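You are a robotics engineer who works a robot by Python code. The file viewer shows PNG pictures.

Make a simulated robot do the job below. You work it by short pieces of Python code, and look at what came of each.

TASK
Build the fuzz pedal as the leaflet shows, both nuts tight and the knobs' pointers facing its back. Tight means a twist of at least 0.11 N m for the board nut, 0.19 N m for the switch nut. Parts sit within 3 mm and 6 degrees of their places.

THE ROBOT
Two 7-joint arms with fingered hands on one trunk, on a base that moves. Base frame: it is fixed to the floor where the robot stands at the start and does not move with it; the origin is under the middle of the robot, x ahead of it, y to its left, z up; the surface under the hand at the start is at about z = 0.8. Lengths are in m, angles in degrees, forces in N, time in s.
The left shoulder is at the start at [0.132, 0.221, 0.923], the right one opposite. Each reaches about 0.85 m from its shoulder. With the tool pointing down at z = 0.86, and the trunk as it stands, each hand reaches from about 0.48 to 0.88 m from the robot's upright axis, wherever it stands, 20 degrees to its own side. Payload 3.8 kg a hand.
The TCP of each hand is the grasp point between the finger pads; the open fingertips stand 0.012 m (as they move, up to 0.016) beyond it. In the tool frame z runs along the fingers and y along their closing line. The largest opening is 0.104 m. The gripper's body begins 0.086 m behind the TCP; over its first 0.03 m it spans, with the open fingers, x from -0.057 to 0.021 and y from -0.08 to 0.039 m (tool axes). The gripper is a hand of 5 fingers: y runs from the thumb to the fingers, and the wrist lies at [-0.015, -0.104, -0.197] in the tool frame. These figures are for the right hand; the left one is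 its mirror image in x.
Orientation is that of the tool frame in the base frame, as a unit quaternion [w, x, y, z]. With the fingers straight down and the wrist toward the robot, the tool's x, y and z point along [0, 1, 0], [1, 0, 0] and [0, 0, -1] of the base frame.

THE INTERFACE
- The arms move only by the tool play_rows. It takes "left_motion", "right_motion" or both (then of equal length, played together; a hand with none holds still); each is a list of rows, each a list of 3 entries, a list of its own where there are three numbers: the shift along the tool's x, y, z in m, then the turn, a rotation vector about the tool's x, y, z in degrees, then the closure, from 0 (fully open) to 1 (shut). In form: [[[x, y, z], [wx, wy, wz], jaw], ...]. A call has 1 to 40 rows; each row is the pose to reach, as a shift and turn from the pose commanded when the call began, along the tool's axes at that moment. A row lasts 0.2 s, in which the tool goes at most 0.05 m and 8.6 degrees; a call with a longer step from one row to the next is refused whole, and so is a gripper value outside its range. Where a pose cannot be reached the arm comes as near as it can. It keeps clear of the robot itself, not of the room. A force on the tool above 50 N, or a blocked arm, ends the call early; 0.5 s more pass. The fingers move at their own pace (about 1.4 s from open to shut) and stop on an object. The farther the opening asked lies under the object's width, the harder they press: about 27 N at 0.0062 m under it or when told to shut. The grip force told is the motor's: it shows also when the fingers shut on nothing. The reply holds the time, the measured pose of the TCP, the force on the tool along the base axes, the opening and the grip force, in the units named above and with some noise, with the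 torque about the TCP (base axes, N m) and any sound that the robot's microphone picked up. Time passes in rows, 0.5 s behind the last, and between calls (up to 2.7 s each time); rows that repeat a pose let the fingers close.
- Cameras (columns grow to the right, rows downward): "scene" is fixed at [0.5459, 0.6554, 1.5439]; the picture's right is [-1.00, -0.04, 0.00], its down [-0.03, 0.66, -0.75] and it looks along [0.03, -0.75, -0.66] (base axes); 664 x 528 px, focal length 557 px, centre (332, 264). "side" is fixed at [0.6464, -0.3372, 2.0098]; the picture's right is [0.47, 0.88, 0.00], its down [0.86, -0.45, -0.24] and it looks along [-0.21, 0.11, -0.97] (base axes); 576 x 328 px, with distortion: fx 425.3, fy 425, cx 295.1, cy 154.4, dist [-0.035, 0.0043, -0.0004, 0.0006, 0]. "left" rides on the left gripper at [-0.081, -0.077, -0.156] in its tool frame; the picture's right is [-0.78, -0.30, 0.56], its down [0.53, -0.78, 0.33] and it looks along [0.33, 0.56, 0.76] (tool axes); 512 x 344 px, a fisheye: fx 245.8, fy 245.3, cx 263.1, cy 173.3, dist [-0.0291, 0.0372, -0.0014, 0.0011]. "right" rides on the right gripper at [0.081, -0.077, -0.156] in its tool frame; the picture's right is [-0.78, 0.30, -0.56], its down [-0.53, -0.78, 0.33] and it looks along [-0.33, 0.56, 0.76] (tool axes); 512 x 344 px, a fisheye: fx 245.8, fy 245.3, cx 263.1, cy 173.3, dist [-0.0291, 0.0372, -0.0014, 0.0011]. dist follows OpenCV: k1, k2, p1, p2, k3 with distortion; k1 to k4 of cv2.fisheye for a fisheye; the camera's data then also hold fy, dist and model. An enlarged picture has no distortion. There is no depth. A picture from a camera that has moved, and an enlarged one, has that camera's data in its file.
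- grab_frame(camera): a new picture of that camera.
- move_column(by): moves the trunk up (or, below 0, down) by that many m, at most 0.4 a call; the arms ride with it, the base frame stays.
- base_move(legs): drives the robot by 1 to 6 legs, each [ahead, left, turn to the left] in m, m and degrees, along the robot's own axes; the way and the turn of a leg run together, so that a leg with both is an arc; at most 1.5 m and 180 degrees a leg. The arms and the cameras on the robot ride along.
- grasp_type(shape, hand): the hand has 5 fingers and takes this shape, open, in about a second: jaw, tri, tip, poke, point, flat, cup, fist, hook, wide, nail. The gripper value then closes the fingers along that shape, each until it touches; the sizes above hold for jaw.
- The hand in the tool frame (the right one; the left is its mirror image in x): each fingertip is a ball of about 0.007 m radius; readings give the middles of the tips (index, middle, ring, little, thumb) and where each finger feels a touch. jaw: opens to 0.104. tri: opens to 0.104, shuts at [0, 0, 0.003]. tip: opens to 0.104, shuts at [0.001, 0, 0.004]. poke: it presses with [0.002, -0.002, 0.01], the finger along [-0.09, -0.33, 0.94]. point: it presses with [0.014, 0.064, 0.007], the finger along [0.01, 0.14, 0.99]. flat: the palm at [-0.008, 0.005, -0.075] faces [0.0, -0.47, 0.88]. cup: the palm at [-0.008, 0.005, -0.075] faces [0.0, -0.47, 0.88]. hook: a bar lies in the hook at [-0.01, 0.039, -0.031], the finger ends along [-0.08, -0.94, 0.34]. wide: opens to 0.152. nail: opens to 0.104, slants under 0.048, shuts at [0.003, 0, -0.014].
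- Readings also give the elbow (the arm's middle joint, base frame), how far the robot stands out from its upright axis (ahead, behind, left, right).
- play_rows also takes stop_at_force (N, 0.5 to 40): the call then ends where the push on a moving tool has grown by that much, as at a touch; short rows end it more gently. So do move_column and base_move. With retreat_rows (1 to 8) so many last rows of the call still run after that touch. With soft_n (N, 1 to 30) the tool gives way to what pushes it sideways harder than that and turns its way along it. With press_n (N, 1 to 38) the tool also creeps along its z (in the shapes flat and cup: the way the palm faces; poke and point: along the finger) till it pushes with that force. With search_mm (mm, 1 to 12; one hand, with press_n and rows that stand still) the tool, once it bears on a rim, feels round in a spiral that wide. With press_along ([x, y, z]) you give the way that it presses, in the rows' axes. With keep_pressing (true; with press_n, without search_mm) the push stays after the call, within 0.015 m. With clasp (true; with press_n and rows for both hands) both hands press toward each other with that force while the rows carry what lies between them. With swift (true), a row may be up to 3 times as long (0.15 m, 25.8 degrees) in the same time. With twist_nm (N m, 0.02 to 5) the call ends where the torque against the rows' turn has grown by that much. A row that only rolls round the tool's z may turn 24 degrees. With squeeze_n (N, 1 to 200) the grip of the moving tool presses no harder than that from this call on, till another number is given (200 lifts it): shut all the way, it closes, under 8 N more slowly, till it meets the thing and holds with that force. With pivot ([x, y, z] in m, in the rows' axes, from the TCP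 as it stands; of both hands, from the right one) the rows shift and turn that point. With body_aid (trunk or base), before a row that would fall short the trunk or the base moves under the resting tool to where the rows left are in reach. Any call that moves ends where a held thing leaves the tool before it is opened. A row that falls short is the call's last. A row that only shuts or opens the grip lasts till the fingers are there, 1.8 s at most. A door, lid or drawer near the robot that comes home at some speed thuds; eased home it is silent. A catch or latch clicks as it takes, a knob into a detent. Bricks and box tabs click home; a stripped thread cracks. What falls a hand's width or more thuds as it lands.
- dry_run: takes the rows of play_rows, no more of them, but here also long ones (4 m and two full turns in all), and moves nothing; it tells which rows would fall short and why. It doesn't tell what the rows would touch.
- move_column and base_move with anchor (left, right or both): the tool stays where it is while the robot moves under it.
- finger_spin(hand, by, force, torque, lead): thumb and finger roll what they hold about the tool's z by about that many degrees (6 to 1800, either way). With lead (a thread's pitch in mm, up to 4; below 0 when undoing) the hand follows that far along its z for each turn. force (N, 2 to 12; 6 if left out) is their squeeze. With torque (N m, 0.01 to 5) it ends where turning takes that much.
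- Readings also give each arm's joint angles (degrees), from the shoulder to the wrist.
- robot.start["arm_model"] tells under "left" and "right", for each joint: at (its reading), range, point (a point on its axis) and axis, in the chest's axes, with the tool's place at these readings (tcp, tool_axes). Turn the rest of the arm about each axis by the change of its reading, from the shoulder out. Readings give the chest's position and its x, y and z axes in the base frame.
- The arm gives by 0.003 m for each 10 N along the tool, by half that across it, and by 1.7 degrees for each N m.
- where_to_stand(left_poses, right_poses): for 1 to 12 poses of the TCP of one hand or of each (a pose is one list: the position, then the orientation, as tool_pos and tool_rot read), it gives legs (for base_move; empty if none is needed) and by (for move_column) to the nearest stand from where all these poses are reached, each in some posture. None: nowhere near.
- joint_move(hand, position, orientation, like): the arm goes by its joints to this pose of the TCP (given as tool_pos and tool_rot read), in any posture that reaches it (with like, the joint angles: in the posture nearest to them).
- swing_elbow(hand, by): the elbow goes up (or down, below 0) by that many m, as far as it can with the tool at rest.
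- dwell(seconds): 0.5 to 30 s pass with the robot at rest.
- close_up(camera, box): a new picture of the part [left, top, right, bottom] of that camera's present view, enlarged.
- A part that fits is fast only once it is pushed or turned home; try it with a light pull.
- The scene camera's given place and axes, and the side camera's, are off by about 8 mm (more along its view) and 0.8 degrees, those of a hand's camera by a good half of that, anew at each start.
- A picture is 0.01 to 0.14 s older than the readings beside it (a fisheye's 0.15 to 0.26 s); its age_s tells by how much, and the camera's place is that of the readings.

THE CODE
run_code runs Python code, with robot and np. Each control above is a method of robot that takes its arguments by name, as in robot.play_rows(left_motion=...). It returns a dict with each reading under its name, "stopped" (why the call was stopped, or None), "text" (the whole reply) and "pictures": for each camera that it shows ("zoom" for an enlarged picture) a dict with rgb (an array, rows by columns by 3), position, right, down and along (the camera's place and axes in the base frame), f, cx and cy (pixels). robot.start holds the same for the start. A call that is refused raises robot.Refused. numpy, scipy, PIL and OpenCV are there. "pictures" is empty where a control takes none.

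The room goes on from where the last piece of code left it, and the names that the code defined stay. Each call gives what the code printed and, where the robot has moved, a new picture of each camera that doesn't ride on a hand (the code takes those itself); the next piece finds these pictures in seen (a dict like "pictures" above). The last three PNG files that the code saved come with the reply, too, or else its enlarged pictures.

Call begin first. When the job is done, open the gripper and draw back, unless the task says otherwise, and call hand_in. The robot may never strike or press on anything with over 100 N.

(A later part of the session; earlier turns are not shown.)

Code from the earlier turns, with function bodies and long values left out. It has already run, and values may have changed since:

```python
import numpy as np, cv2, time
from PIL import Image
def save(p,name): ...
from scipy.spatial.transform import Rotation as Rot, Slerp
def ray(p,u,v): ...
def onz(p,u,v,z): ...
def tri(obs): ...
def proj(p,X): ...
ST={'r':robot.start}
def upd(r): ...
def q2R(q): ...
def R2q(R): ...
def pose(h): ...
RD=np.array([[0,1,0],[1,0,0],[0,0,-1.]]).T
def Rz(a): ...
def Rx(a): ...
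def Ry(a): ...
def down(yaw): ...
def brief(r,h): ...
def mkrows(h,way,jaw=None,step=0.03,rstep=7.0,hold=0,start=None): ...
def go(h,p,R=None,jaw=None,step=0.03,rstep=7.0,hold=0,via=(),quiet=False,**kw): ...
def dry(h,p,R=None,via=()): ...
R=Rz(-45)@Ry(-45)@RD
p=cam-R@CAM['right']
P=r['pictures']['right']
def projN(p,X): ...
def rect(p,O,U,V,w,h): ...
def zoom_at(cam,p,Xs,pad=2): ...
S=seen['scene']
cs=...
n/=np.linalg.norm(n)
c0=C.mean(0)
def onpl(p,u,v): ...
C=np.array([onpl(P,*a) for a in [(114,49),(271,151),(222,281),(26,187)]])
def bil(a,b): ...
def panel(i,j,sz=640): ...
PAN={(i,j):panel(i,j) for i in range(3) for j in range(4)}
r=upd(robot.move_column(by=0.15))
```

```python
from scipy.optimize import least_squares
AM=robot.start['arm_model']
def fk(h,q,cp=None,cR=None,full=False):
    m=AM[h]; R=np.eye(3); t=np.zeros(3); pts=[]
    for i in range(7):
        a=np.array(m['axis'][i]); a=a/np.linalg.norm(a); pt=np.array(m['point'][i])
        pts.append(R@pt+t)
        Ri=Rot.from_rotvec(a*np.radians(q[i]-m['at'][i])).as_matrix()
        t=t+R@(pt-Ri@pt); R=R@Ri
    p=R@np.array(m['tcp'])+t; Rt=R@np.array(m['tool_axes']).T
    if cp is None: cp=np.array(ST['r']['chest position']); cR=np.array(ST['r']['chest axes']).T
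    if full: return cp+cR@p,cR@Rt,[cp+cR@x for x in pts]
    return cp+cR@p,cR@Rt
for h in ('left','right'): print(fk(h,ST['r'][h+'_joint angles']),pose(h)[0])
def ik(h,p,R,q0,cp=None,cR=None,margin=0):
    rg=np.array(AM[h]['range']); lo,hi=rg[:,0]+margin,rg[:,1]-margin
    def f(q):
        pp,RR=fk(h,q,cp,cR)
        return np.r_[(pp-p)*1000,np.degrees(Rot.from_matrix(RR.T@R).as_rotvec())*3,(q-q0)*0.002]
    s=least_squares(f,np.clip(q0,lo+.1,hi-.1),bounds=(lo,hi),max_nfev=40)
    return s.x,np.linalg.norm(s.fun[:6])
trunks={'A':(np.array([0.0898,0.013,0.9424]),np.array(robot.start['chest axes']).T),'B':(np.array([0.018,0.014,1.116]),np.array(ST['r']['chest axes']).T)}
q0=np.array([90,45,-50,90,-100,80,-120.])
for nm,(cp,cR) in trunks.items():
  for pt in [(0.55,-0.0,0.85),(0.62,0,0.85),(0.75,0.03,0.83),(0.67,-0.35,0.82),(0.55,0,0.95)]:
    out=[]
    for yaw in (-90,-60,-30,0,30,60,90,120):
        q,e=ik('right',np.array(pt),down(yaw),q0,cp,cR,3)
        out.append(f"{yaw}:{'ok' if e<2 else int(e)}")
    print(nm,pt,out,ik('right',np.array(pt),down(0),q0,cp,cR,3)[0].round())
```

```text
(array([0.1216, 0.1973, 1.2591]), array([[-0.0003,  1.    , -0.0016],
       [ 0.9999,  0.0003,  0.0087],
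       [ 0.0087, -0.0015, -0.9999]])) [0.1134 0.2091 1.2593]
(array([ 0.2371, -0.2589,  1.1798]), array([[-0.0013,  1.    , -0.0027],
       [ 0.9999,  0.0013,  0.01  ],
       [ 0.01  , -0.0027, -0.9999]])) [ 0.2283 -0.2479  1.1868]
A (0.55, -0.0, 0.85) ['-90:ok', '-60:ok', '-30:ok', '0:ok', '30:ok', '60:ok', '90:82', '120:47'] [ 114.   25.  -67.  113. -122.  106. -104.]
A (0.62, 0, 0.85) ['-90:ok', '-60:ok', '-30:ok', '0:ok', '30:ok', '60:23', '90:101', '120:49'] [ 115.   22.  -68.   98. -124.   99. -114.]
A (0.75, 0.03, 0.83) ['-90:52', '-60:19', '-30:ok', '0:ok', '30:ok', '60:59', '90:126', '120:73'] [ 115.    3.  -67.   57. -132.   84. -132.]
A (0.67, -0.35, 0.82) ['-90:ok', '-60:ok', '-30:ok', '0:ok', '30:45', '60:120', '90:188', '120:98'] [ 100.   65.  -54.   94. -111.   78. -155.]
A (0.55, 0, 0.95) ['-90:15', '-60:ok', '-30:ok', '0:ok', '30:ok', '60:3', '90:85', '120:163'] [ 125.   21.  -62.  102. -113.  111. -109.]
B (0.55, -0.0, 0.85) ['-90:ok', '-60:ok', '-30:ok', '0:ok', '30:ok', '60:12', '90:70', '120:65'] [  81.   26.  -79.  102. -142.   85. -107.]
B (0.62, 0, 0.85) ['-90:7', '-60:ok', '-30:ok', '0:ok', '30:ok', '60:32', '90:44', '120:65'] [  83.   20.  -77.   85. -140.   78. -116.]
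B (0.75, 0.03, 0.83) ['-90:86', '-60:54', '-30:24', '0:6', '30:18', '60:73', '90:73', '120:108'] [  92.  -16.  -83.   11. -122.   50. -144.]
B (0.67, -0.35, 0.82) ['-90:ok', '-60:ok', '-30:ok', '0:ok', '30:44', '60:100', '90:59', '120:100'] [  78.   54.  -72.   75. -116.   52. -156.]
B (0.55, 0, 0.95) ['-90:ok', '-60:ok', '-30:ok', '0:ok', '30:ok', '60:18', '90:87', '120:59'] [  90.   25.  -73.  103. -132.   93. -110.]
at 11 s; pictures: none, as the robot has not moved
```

```python
r=upd(robot.move_column(by=-0.08))
r=upd(robot.base_move(legs=[[0.3,0,0]])); print(r['text'])
for i in range(6):
    r=upd(robot.dwell(seconds=0.5)); print(r['right_tool_pos'],r['right_tool_rot'],r['left_tool_pos'],r['robot x, y, heading'])
for i in range(3):
    g=robot.grab_frame(camera='right'); print(g['pictures']['right']['position'],g['pictures']['right']['along'], g.keys())
```

```text
t: 15.8
left_tool_pos: [0.4111, 0.2066, 1.1801]
left_tool_rot: [0.002, 0.709, 0.706, 0.002]
left_ft_force: [-0.5, -0.4, 0.6]
left_ft_torque: [0.01, 0.01, 0.0]
left_opening: 0.1037
left_gripper_force: 0.1
left_shape: jaw
left_fingertips: [[-0.0062, 0.0578, 0.0038], [0.0114, 0.0591, 0.004], [0.0281, 0.0598, 0.0002], [0.043, 0.0575, -0.0194], [0.0001, -0.0592, 0.0018]]
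left_joint angles: [147.1, 52.0, -65.9, 105.2, 98.2, -115.0, 54.9]
left_elbow: [0.2484, 0.4324, 1.1509]
right_tool_pos: [0.5252, -0.252, 1.1084]
right_tool_rot: [-0.001, 0.71, 0.705, 0.0]
right_ft_force: [0.6, 0.1, 0.0]
right_ft_torque: [0.02, 0.04, 0.01]
right_opening: 0.1036
right_gripper_force: 0.0
right_shape: jaw
right_fingertips: [[0.0065, 0.0586, 0.0035], [-0.0106, 0.0592, 0.004], [-0.0279, 0.059, -0.0007], [-0.0428, 0.0568, -0.0182], [-0.0001, -0.0589, 0.0022]]
right_joint angles: [115.9, 54.4, -48.7, 100.0, -103.2, 109.0, -141.9]
right_elbow: [0.2759, -0.4509, 1.0559]
trunk travel left (down, up): [-0.109, 0.347]
robot x, y, heading: [-0.0006, -0.0001, -0.4]
stands out: [0.605, 0.322, 0.526, 0.509]
chest position: [0.0507, 0.0124, 1.0257]
chest axes: [[0.9533, -0.0111, -0.3017], [0.0073, 0.9999, -0.0137], [0.3018, 0.0108, 0.9533]]
[0.5236, -0.2527, 1.1086] [-0.001, 0.71, 0.705, 0.0] [0.4112, 0.2056, 1.181] [-0.0007, -0.0001, -0.4]
[0.5234, -0.2527, 1.1088] [-0.001, 0.71, 0.705, 0.0] [0.4112, 0.2056, 1.1811] [-0.0007, -0.0001, -0.4]
[0.5234, -0.2527, 1.1088] [-0.001, 0.71, 0.705, 0.0] [0.4111, 0.2056, 1.1811] [-0.0007, -0.0001, -0.4]
[0.5234, -0.2527, 1.1088] [-0.001, 0.71, 0.705, 0.0] [0.4111, 0.2057, 1.1811] [-0.0007, -0.0001, -0.4]
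[0.5234, -0.2527, 1.1088] [-0.001, 0.71, 0.705, 0.0] [0.4111, 0.2057, 1.1811] [-0.0007, -0.0001, -0.4]
[0.5234, -0.2527, 1.1088] [-0.001, 0.71, 0.705, 0.0] [0.4111, 0.2057, 1.1811] [-0.0007, -0.0001, -0.4]
[ 0.4461 -0.1701  1.2651] [ 0.5517 -0.3363 -0.7633] dict_keys(['stopped', 'text', 'taken', 'pictures'])
[ 0.4461 -0.1701  1.2651] [ 0.5517 -0.3363 -0.7633] dict_keys(['stopped', 'text', 'taken', 'pictures'])
[ 0.4461 -0.1701  1.2651] [ 0.5517 -0.3363 -0.7633] dict_keys(['stopped', 'text', 'taken', 'pictures'])
at 19 s; pictures: scene, side
```

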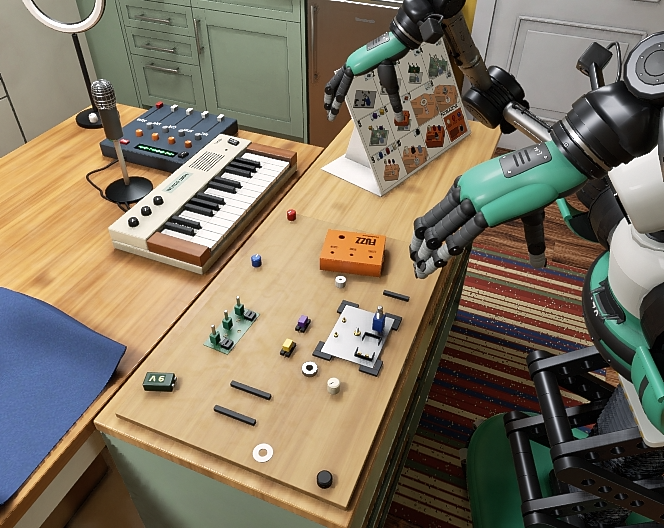

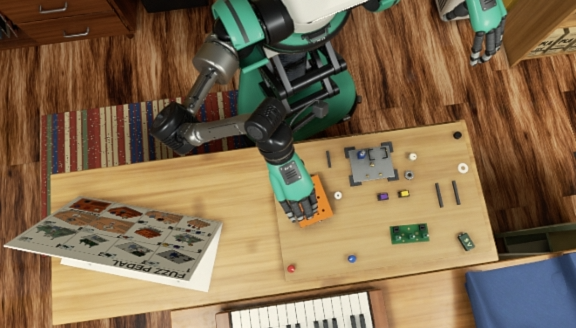

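```python
CAL={c:np.zeros(6) for c in ('left','right','scene','side')}
def axesM(p): return np.array([p['right'],p['down'],p['along']]).T
def orth(M):
    u,s,vt=np.linalg.svd(M); return u@vt
def corr(p,cal=None):
    """picture with calibration applied; p['par']=(cam,pos,R) of parent frame"""
    cam,pp,Rp=p['par']; c=CAL[cam] if cal is None else cal
    Rt=Rp@Rot.from_rotvec(c[:3]).as_matrix(); M=Rt@Rp.T@orth(p['M0'])
    q=dict(p); q['position']=pp+Rp@c[3:]; q['right'],q['down'],q['along']=M.T
    return q
def frame(cam):
    p=robot.grab_frame(camera=cam)['pictures'][cam]
    p['M0']=axesM(p); p['par']=(cam,np.array(p['position']),orth(axesM(p)))
    if cam in('left','right'): p['tool']=pose(cam)
    return corr(p)
def zoombox(cam,F,box):
    z=robot.close_up(camera=cam,box=[int(round(x)) for x in box])['pictures']['zoom']
    z['M0']=axesM(z); z['par']=F['par']; z['tool']=F.get('tool')
    return corr(z)
def look(cam,X,k=6,F=None):
    F=F or frame(cam); H,W=F['rgb'].shape[:2]; u,v=proj(F,X); w,h=W/k/2,H/k/2
    u=np.clip(u,w,W-w); v=np.clip(v,h,H-h)
    return zoombox(cam,F,[u-w,v-h,u+w,v+h])
def up(img,s=2): return cv2.resize(img,None,fx=s,fy=s,interpolation=cv2.INTER_CUBIC)
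def sv(img,n): Image.fromarray(img).save(n)
def grid(ims,nc):
    ims=list(ims); 
    while len(ims)%nc: ims.append(np.zeros_like(ims[0]))
    return np.vstack([np.hstack(ims[i:i+nc]) for i in range(0,len(ims),nc)])
r=go('right',[0.56,-0.09,0.97],down(0),hold=3)
F=frame('right'); sv(up(F['rgb']),'a.png')
z=look('right',[0.55,-0.01,0.8],3,F); sv(up(z['rgb']),'b.png'); print({k:v for k,v in z.items() if k!='rgb'})
```

```text
t=21.3 right p=[ 0.5612 -0.0879  0.9701] yaw=-0.0 z_ax=[-0.003 -0.003 -1.   ] F=[0.1, 0.2, -0.2] T=[-0.01, -0.02, -0.02] open=0.1036 grip=0.0 stopped=None
{'position': array([ 0.4834, -0.0061,  1.1266]), 'right': array([ 0.2968, -0.7753,  0.5575]), 'down': array([-0.7765, -0.5357, -0.3317]), 'along': array([ 0.5558, -0.3344, -0.7611]), 'f': 474.5, 'cx': 584.2, 'cy': 127.2, 'age_s': 0.206, 'M0': array([[ 0.2968, -0.7765,  0.5558],
       [-0.7754, -0.5357, -0.3344],
       [ 0.5575, -0.3317, -0.761 ]]), 'par': ('right', array([ 0.4834, -0.0061,  1.1266]), array([[ 0.2968, -0.7765,  0.5558],
       [-0.7753, -0.5357, -0.3344],
       [ 0.5575, -0.3317, -0.7611]])), 'tool': (array([ 0.5612, -0.0879,  0.9701]), array([[-0.    ,  1.    , -0.0028],
       [ 1.    , -0.    , -0.0028],
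       [-0.0028, -0.0028, -1.    ]]))}
at 21 s; pictures: scene, side, a.png, b.png
```

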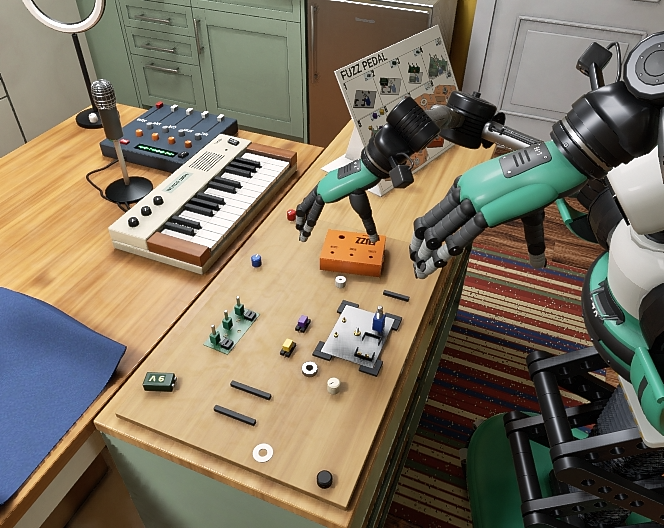

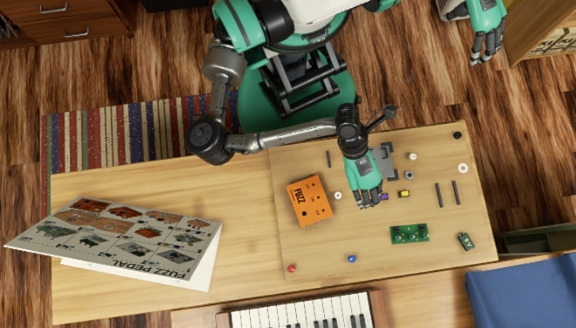

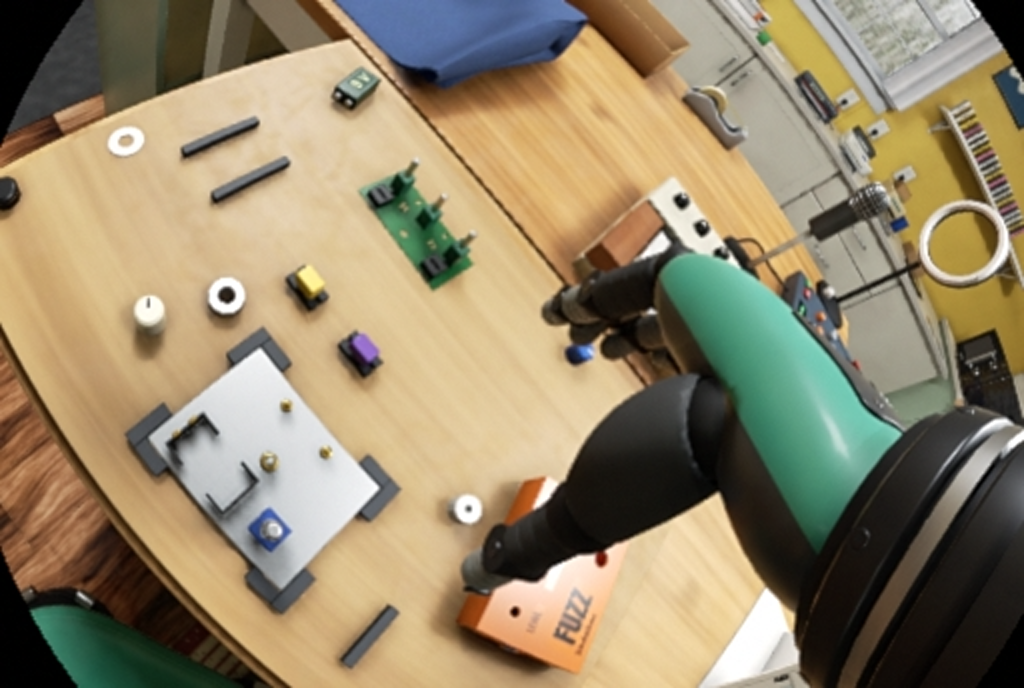

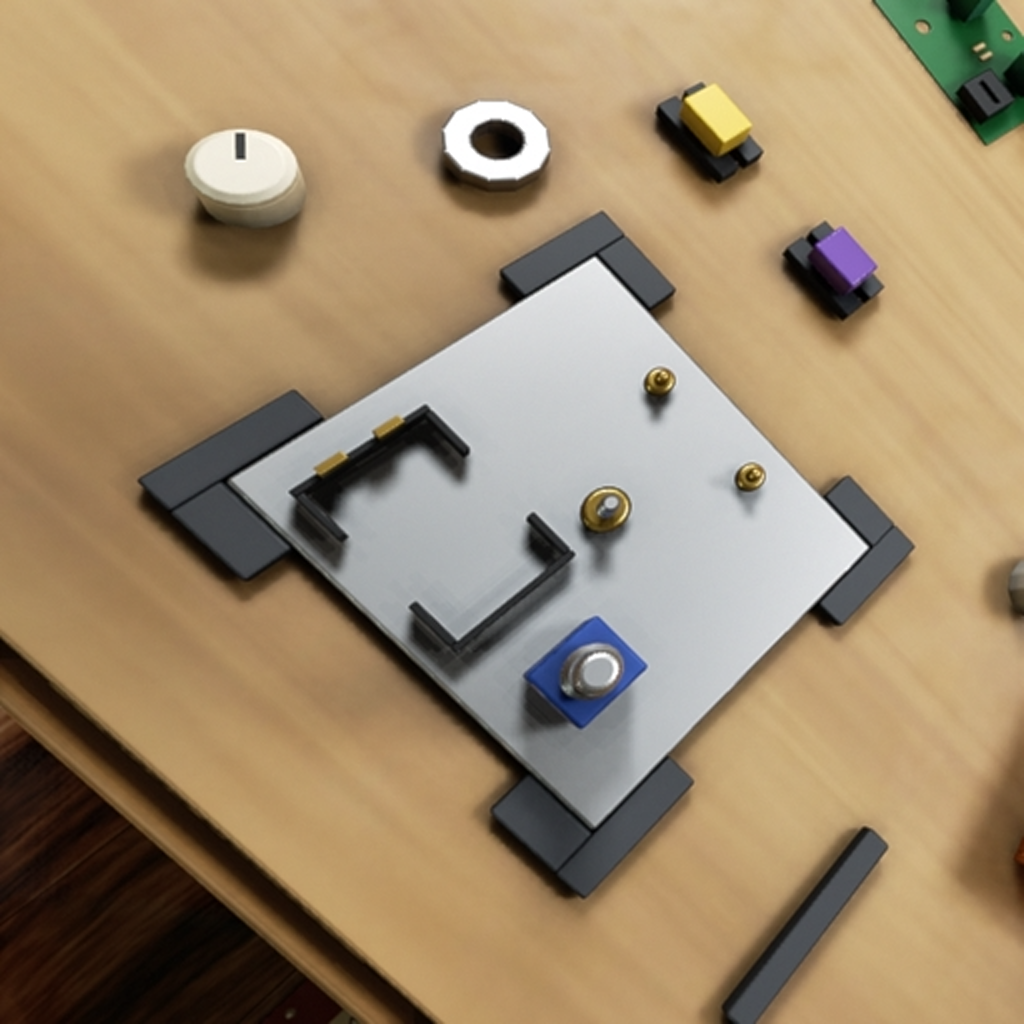

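```python
FE={'fuzz':onz(F,575/2,615/2,0.83),'washer':onz(F,126/2,141/2,0.795),'bat':onz(F,358/2,85/2,0.81),'cream':onz(F,149/2,308/2,0.815),'snut':onz(F,227/2,294/2,0.805),'bnut':onz(F,467/2,509/2,0.81),
 'yel':onz(F,309/2,279/2,0.81),'pur':onz(F,364/2,348/2,0.81),'board':onz(F,412/2,222/2,0.797),'plate':onz(F,268/2,462/2,0.8),'sw':onz(F,272/2,529/2,0.85)}
for k,v in FE.items(): print(k,v)
VIEWS=[]
def collect(h):
    upd(robot.dwell(seconds=0.6))
    F=frame(h); d={'cam':h,'F':F,'z':{}}
    for k,X in FE.items():
        u,v=proj(F,X)
        if 25<u<487 and 20<v<324 and np.hypot(u-263,v-173)<265:
            d['z'][k]=look(h,X,5 if k in('plate','board') else 6,F)
    VIEWS.append(d); return d
t0=time.time(); collect('right'); print(time.time()-t0)
poses=[([0.56,-0.12,0.97],down(35)),([0.62,-0.10,0.97],down(-35)),([0.66,0.0,0.96],down(-10)),([0.64,-0.15,0.99],Rz(0)@Ry(-25)@RD),([0.56,-0.30,0.98],down(10)),([0.58,-0.22,0.98],Rz(-20)@Rx(20)@RD),([0.60,-0.10,0.96],Rz(10)@Rx(-20)@Ry(-10)@RD)]
for p,R in poses: print(dry('right',p,R).split('\n')[0])
```

```text
fuzz [ 0.5198 -0.2527  0.83  ]
washer [0.6687 0.2352 0.795 ]
bat [0.8585 0.1199 0.81  ]
cream [0.5679 0.1101 0.815 ]
snut [0.6114 0.0745 0.805 ]
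bnut [ 0.5668 -0.1474  0.81  ]
yel [0.6548 0.0317 0.81  ]
pur [ 0.6333 -0.0292  0.81  ]
board [ 0.7647 -0.0078  0.797 ]
plate [ 0.5308 -0.0103  0.8   ]
sw [ 0.4919 -0.028   0.85  ]
17.25989603996277
every row is in reach
every row is in reach
every row is in reach
every row is in reach
every row is in reach
every row is in reach
every row is in reach
at 22 s; pictures: scene, side, 062_zoom.png, 063_zoom.png, 064_zoom.png
```

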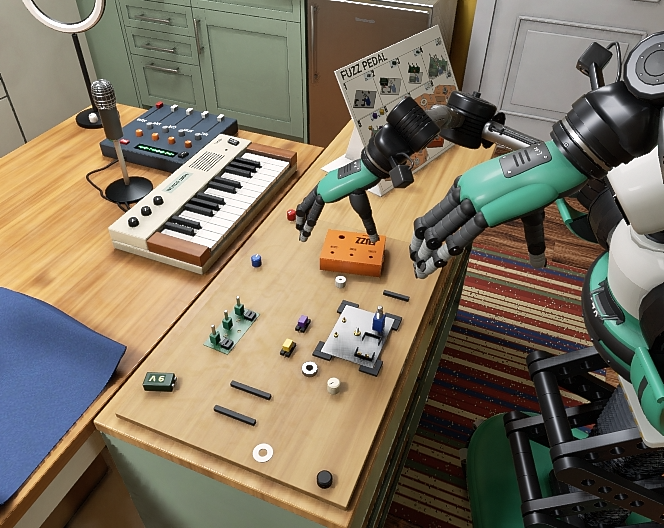

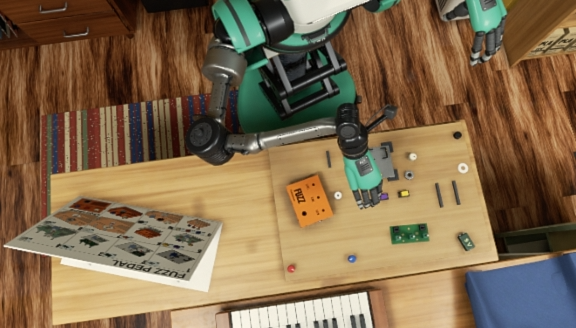

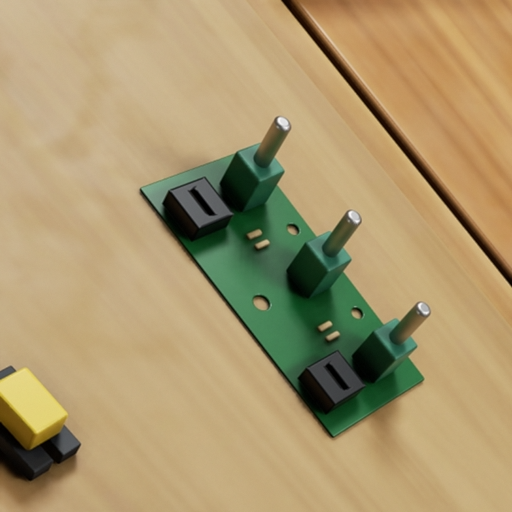

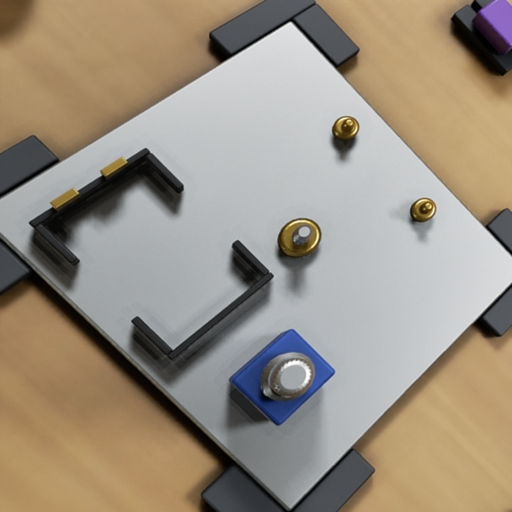

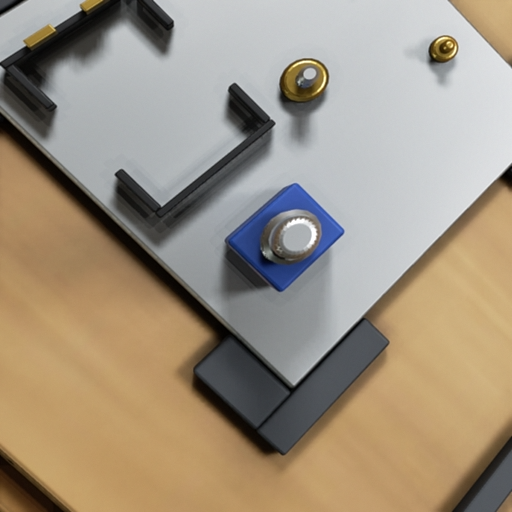

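```python
for p,R in poses[:4]:
    go('right',p,R,hold=2); d=collect('right'); print(list(d['z']))
sv(grid([v['F']['rgb'] for v in VIEWS[1:]],2),'a.png')
```

```text
t=23.6 right p=[ 0.5601 -0.1208  0.97  ] yaw=35.1 z_ax=[ 0.002 -0.001 -1.   ] F=[0.1, 0.1, -0.3] T=[0.02, -0.01, -0.02] open=0.1036 grip=0.0 stopped=None
['washer', 'bat', 'cream', 'snut', 'bnut', 'yel', 'pur', 'board', 'plate', 'sw']
t=27.0 right p=[ 0.6193 -0.1     0.9699] yaw=-35.1 z_ax=[ 0.005  0.007 -1.   ] F=[0.2, -0.5, -0.6] T=[-0.02, 0.01, 0.04] open=0.1036 grip=0.0 stopped=None
['fuzz', 'bat', 'cream', 'snut', 'bnut', 'yel', 'pur', 'board', 'plate']
t=28.9 right p=[ 0.6621 -0.0004  0.9587] yaw=-10.1 z_ax=[ 0.002 -0.006 -1.   ] F=[-0.1, 0.4, -0.5] T=[-0.01, 0.0, 0.02] open=0.1036 grip=0.1 stopped=None
['washer', 'bat', 'cream', 'snut', 'bnut', 'yel', 'pur', 'board']
t=31.6 right p=[ 0.6389 -0.1496  0.9911] yaw=0.1 z_ax=[ 0.421  0.002 -0.907] F=[0.2, 0.1, -0.1] T=[0.02, 0.01, 0.01] open=0.1036 grip=0.0 stopped=None
['bat', 'yel', 'pur', 'board']
at 32 s; pictures: scene, side, a.png
```

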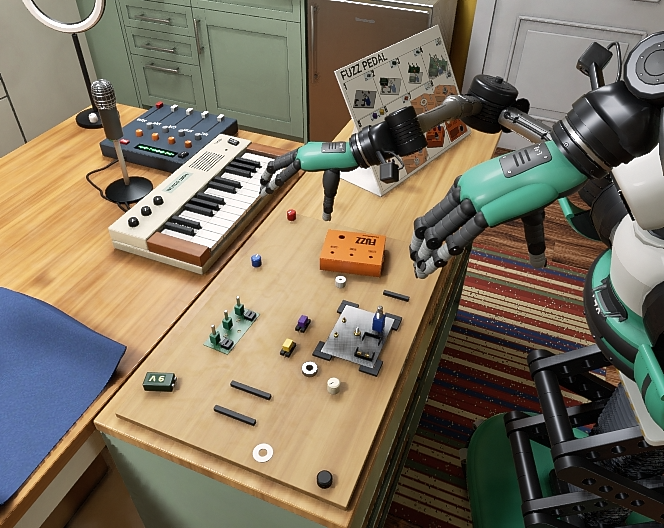

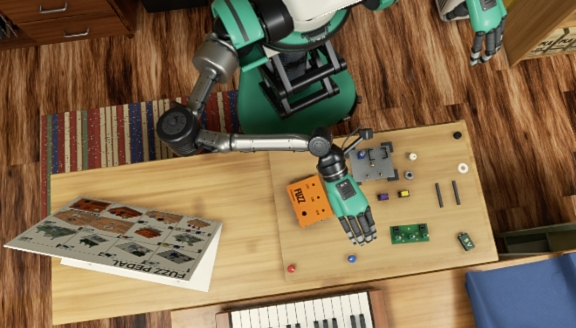

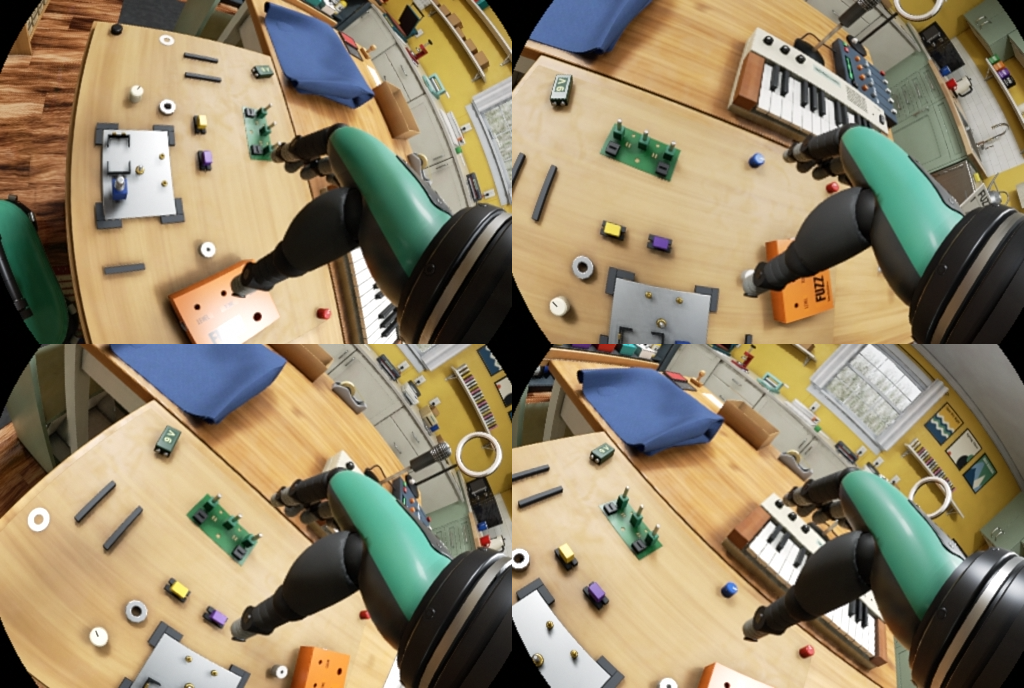

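```python
for p,R in poses[4:]:
    go('right',p,R,hold=2); d=collect('right'); print(list(d['z']))
go('right',[0.55,-0.33,1.02],down(0),hold=2); d=collect('right')
sv(grid([v['F']['rgb'] for v in VIEWS[5:]],2),'a.png')
lposes=[([0.56,0.12,0.97],down(0)),([0.56,0.14,0.97],down(-35)),([0.64,0.10,0.97],down(35)),([0.70,0.22,0.97],down(0)),([0.66,0.15,0.99],Ry(-25)@RD),([0.60,0.2,0.98],Rz(20)@Rx(-20)@RD),([0.60,0.0,0.97],Rz(-10)@Rx(20)@Ry(-10)@RD),([0.58,0.3,0.98],down(-10))]
for p,R in lposes: print(dry('left',p,R).split('\n')[0])
```

```text
t=33.9 right p=[ 0.561  -0.3005  0.9811] yaw=10.0 z_ax=[ 0.001  0.004 -1.   ] F=[-1.0, -0.3, -0.1] T=[0.0, -0.05, -0.01] open=0.1036 grip=0.0 stopped=None
['fuzz', 'snut', 'bnut', 'yel', 'pur', 'board', 'plate']
t=36.2 right p=[ 0.5799 -0.2194  0.9778] yaw=-20.2 z_ax=[ 0.115  0.318 -0.941] F=[-0.4, 0.0, -0.1] T=[0.0, 0.0, -0.03] open=0.1036 grip=0.1 stopped=None
['fuzz', 'bat', 'snut', 'bnut', 'yel', 'pur', 'board', 'plate', 'sw']
t=39.0 right p=[ 0.5973 -0.1024  0.9605] yaw=13.4 z_ax=[ 0.225 -0.302 -0.926] F=[0.2, 0.9, 0.8] T=[-0.02, 0.03, -0.01] open=0.1036 grip=0.0 stopped=None
['bat', 'cream', 'snut', 'bnut', 'yel', 'pur', 'board', 'plate', 'sw']
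t=42.0 right p=[ 0.5515 -0.3293  1.022 ] yaw=0.2 z_ax=[ 0.003 -0.003 -1.   ] F=[0.7, 1.3, 0.6] T=[0.01, -0.01, 0.02] open=0.1036 grip=0.1 stopped=None
every row is in reach
every row is in reach
every row is in reach
every row is in reach
every row is in reach
every row is in reach
every row is in reach
every row is in reach
at 43 s; pictures: scene, side, a.png
```

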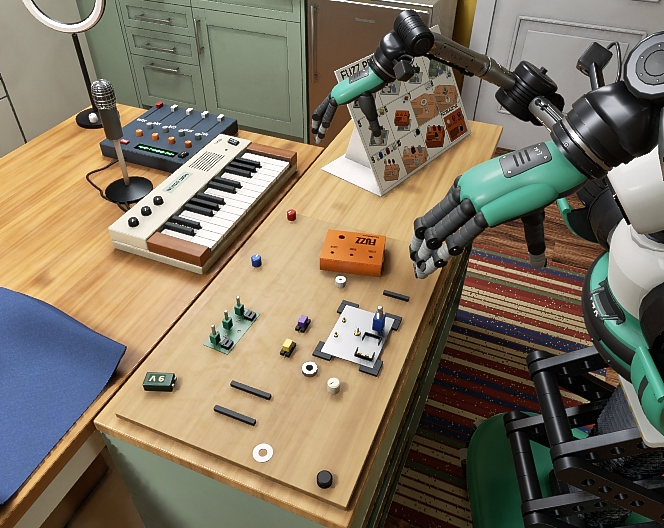

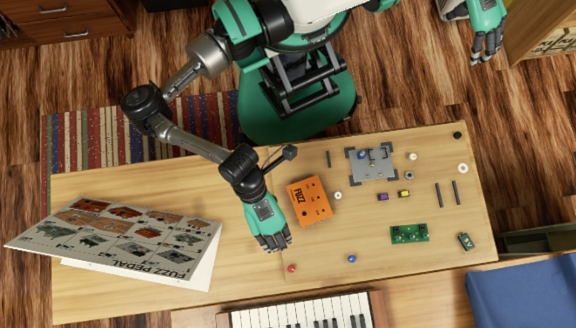

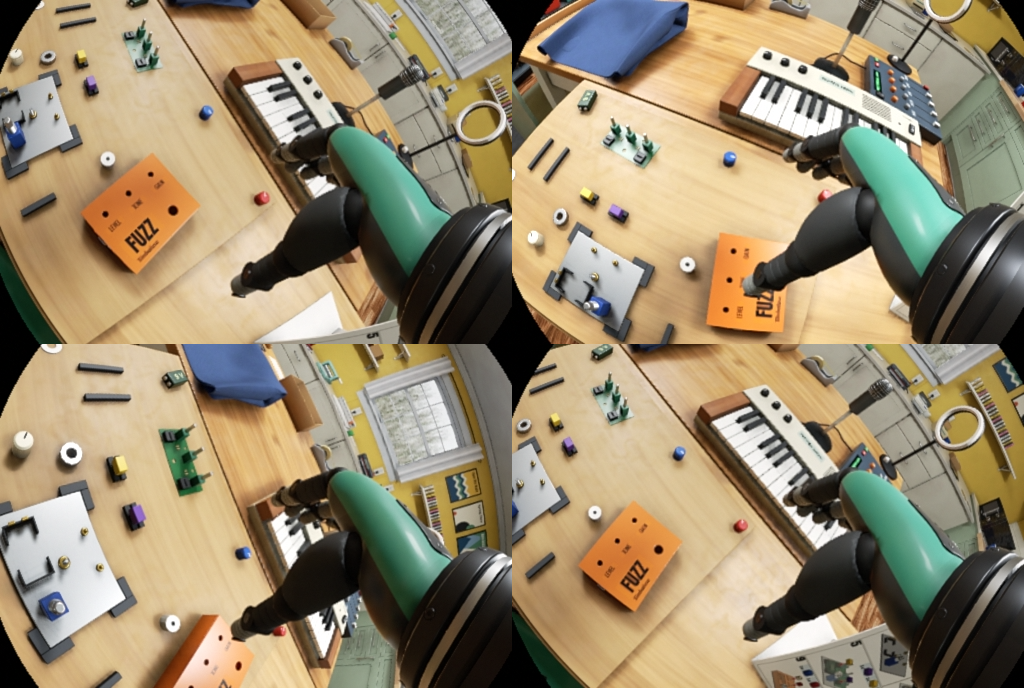

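```python
for p,R in lposes:
    go('left',p,R,hold=2); d=collect('left'); print(list(d['z']))
sv(grid([v['F']['rgb'] for v in VIEWS[9:]],3),'a.png')
```

```text
t=45.9 left p=[0.5605 0.1199 0.9695] yaw=0.0 z_ax=[ 0.     0.003 -1.   ] F=[0.7, -1.1, -0.1] T=[0.0, -0.03, 0.02] open=0.1037 grip=0.1 stopped=None
['washer', 'bat', 'cream', 'snut', 'yel', 'pur', 'board', 'plate', 'sw']
t=48.1 left p=[0.5609 0.1394 0.9693] yaw=-35.0 z_ax=[ 0.005 -0.004 -1.   ] F=[-0.2, 0.2, -0.3] T=[0.03, 0.01, 0.03] open=0.1037 grip=0.0 stopped=None
['fuzz', 'washer', 'bat', 'cream', 'snut', 'bnut', 'yel', 'pur', 'board', 'plate', 'sw']
t=51.6 left p=[0.6395 0.0999 0.9695] yaw=34.7 z_ax=[ 0.001  0.002 -1.   ] F=[-0.2, -0.2, -0.3] T=[0.0, 0.02, 0.01] open=0.1037 grip=0.0 stopped=None
['washer', 'bat', 'cream', 'snut', 'yel', 'pur', 'board']
t=53.7 left p=[0.6979 0.2187 0.9691] yaw=0.2 z_ax=[-0.     0.003 -1.   ] F=[0.7, -0.7, 0.6] T=[-0.03, -0.02, -0.06] open=0.1037 grip=0.1 stopped=None
['washer', 'bat', 'cream', 'snut', 'yel', 'board']
t=55.7 left p=[0.6635 0.1516 0.9894] yaw=0.1 z_ax=[ 0.417  0.    -0.909] F=[0.4, -0.4, 0.3] T=[-0.02, -0.04, -0.06] open=0.1037 grip=0.0 stopped=None
['washer', 'bat', 'snut', 'yel', 'board']
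t=58.0 left p=[0.6006 0.1995 0.9819] yaw=19.7 z_ax=[ 0.12  -0.323 -0.939] F=[0.6, -1.0, 0.4] T=[0.0, -0.01, 0.0] open=0.1037 grip=0.0 stopped=None
['washer', 'bat', 'cream', 'snut', 'yel', 'pur', 'board', 'plate', 'sw']
t=61.0 left p=[0.5972 0.0005 0.9713] yaw=-13.3 z_ax=[ 0.233  0.304 -0.924] F=[0.2, -0.4, -0.5] T=[-0.01, -0.03, 0.0] open=0.1037 grip=0.1 stopped=None
['washer', 'bat', 'cream', 'snut', 'bnut', 'yel', 'pur', 'board', 'plate', 'sw']
t=64.3 left p=[0.5802 0.2987 0.9788] yaw=-10.2 z_ax=[-0.003 -0.003 -1.   ] F=[0.1, -0.1, 0.4] T=[-0.01, -0.02, -0.01] open=0.1037 grip=0.0 stopped=None
['washer', 'bat', 'cream', 'snut', 'yel', 'pur', 'board']
at 65 s; pictures: scene, side, a.png
```

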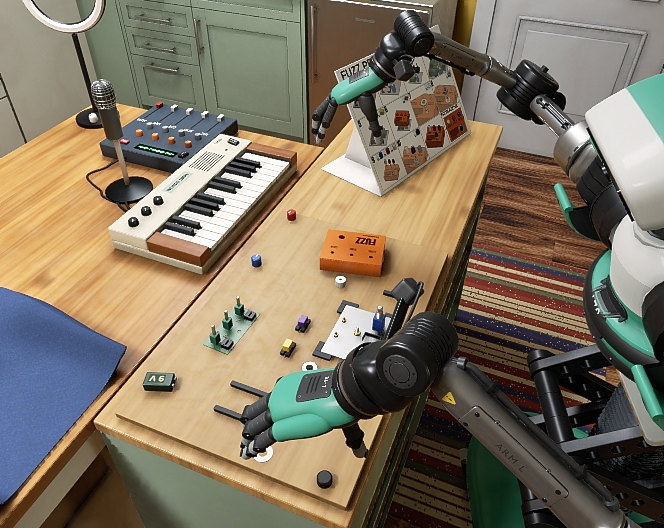

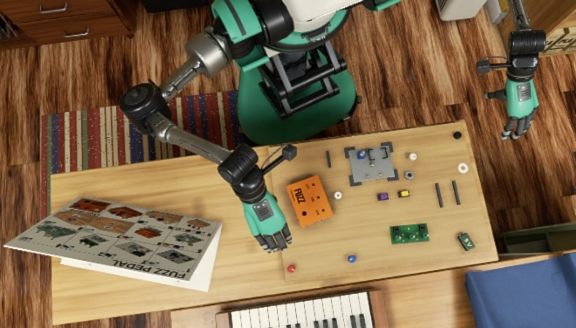

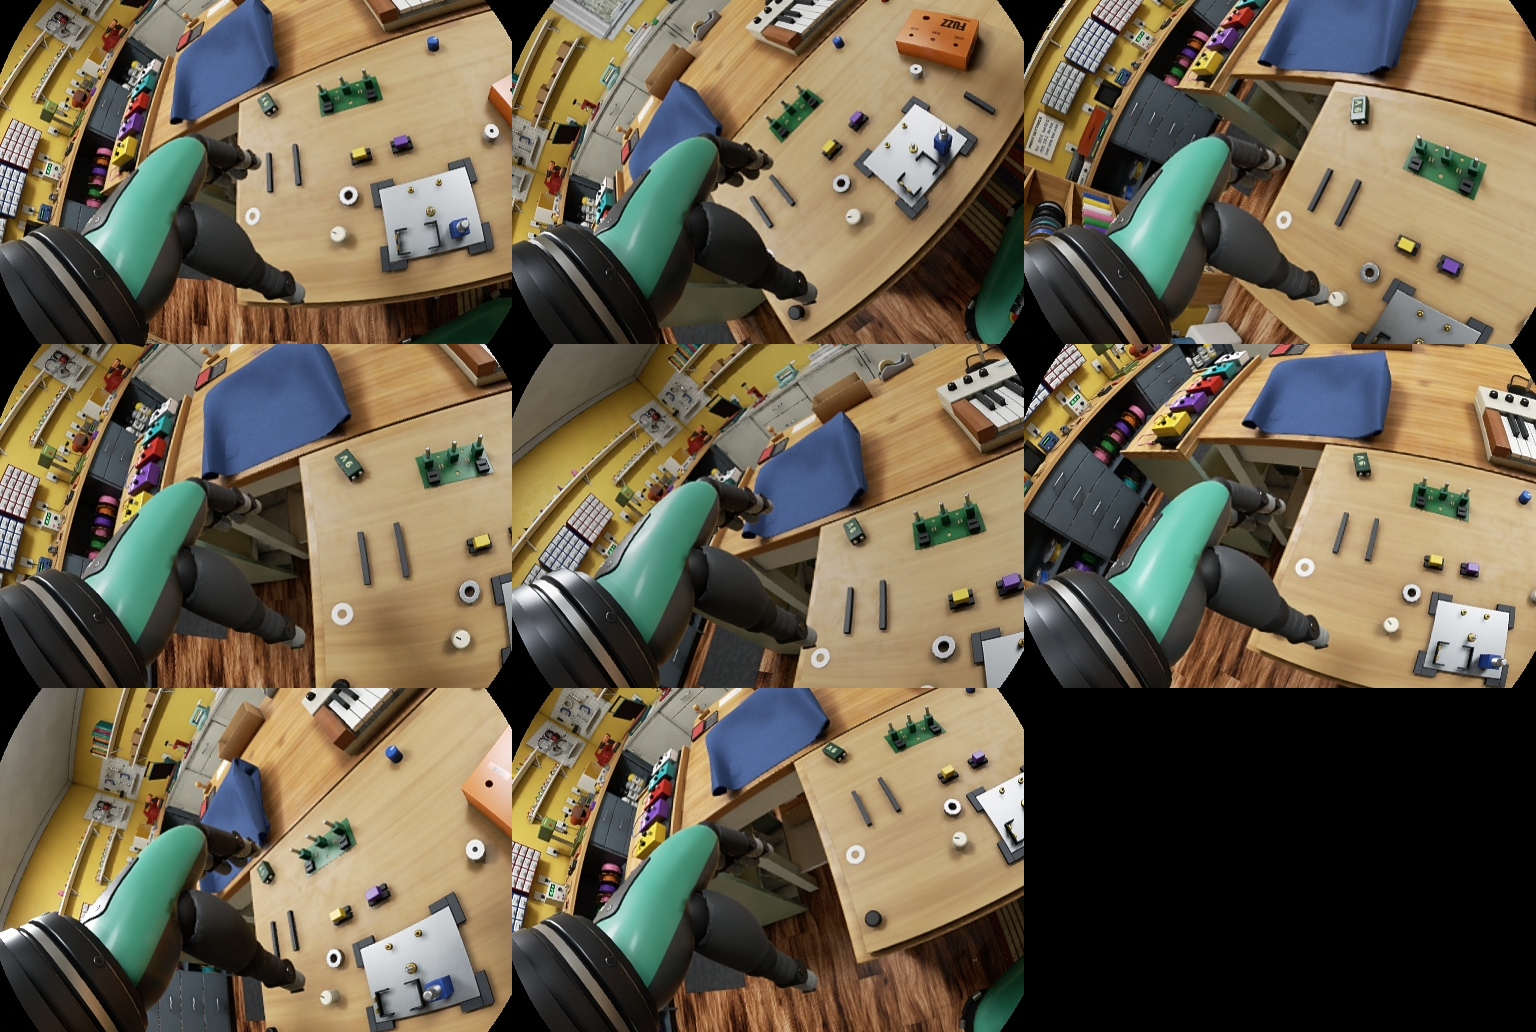

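```python
def ortho(p,X,half,n=200,yaw=0,hx=None):
    """top view: picture up = +x (rotated by yaw), picture left = +y"""
    X=np.array(X,float); ex=Rz(yaw)@[1,0,0]; ey=Rz(yaw)@[0,1,0]; hx=half if hx is None else hx
    return rect(p,X+ex*hx+ey*half,-2*half*ey,-2*hx*ex,n,int(round(n*hx/half)))
def o2w(X,half,n,u,v,yaw=0):
    ex=Rz(yaw)@[1,0,0]; ey=Rz(yaw)@[0,1,0]; s=2*half/n
    return np.array(X)+ex*(half-(v+.5)*s)+ey*(half-(u+.5)*s)
def lab(im,t,col=(255,0,0)):
    im=np.ascontiguousarray(im); cv2.putText(im,str(t),(3,14),cv2.FONT_HERSHEY_SIMPLEX,0.5,col,1,cv2.LINE_AA); return im
def sheet(k,X,half,n=200,nc=6):
    return grid([lab(ortho(corr(v['z'][k]),X,half,n),i) for i,v in enumerate(VIEWS) if k in v['z']],nc)
sv(np.vstack([sheet('cream',FE['cream'],0.025),sheet('bat',FE['bat'],0.035)]),'a.png')
sv(np.vstack([sheet('board',FE['board'],0.06,300,5)]),'b.png')
```

```text
at 65 s; pictures: a.png, b.png
```

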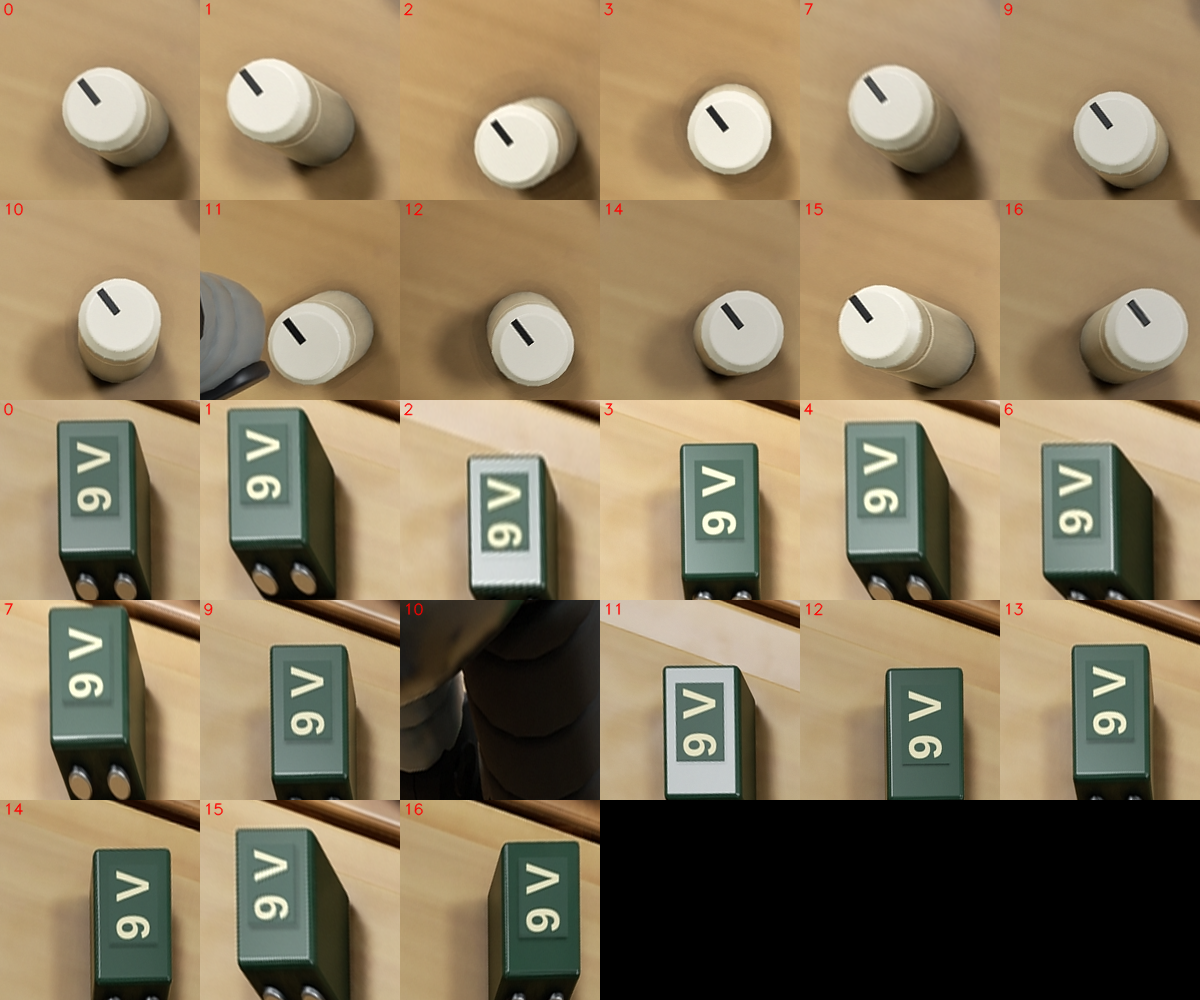

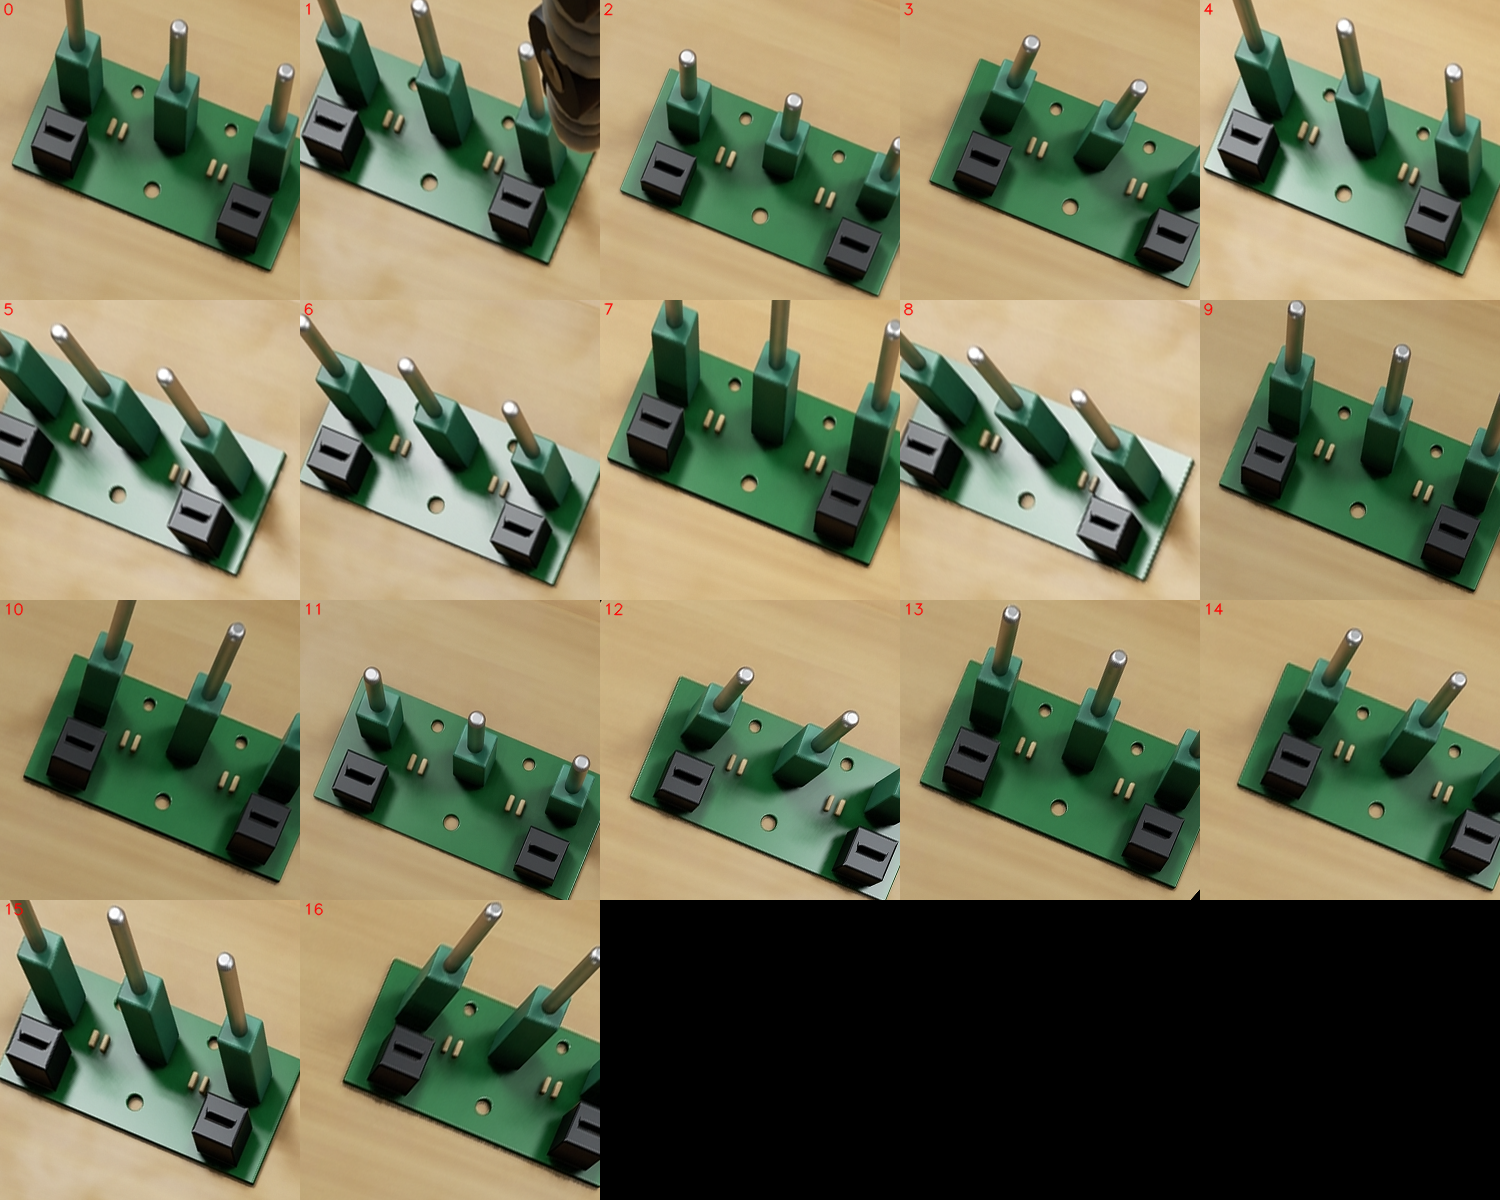

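```python
def pick(k,X,half,n,lst):
    obs=[]
    for i,u,v in lst:
        p=corr(VIEWS[i]['z'][k]); obs.append((p,*proj(p,o2w(X,half,n,u,v))))
    return tri(obs)
print(pick('cream',FE['cream'],0.025,200,[(0,89,92),(1,51,82),(2,101,133),(3,117,118),(7,76,90)]))
print(pick('bat',FE['bat'],0.035,200,[(0,94,78),(1,63,68),(2,105,112),(3,119,102),(7,86,65)]))
print(pick('board',FE['board'],0.06,300,[(0,151,189),(1,129,182),(2,160,216),(3,170,207),(5,118,194)]))
ims=[]
for k,dz in [('washer',0.017),('bnut',0.018),('snut',0.018),('yel',0.02),('fuzz',0.018)]:
    ims.append(sheet(k,FE[k]+[-0.004,-0.005,dz],0.035,160,8))
sv(np.vstack(ims),'a.png')
```

```text
(array([0.5634, 0.105 , 0.8366]), [0.0006, 0.0016, 0.0024, 0.0024, 0.002])
(array([0.8343, 0.1118, 0.8356]), [0.0007, 0.0018, 0.0024, 0.0013, 0.0024])
(array([ 0.7305, -0.0086,  0.8189]), [0.0007, 0.0024, 0.0024, 0.0013, 0.0017])
at 65 s; pictures: a.png
```

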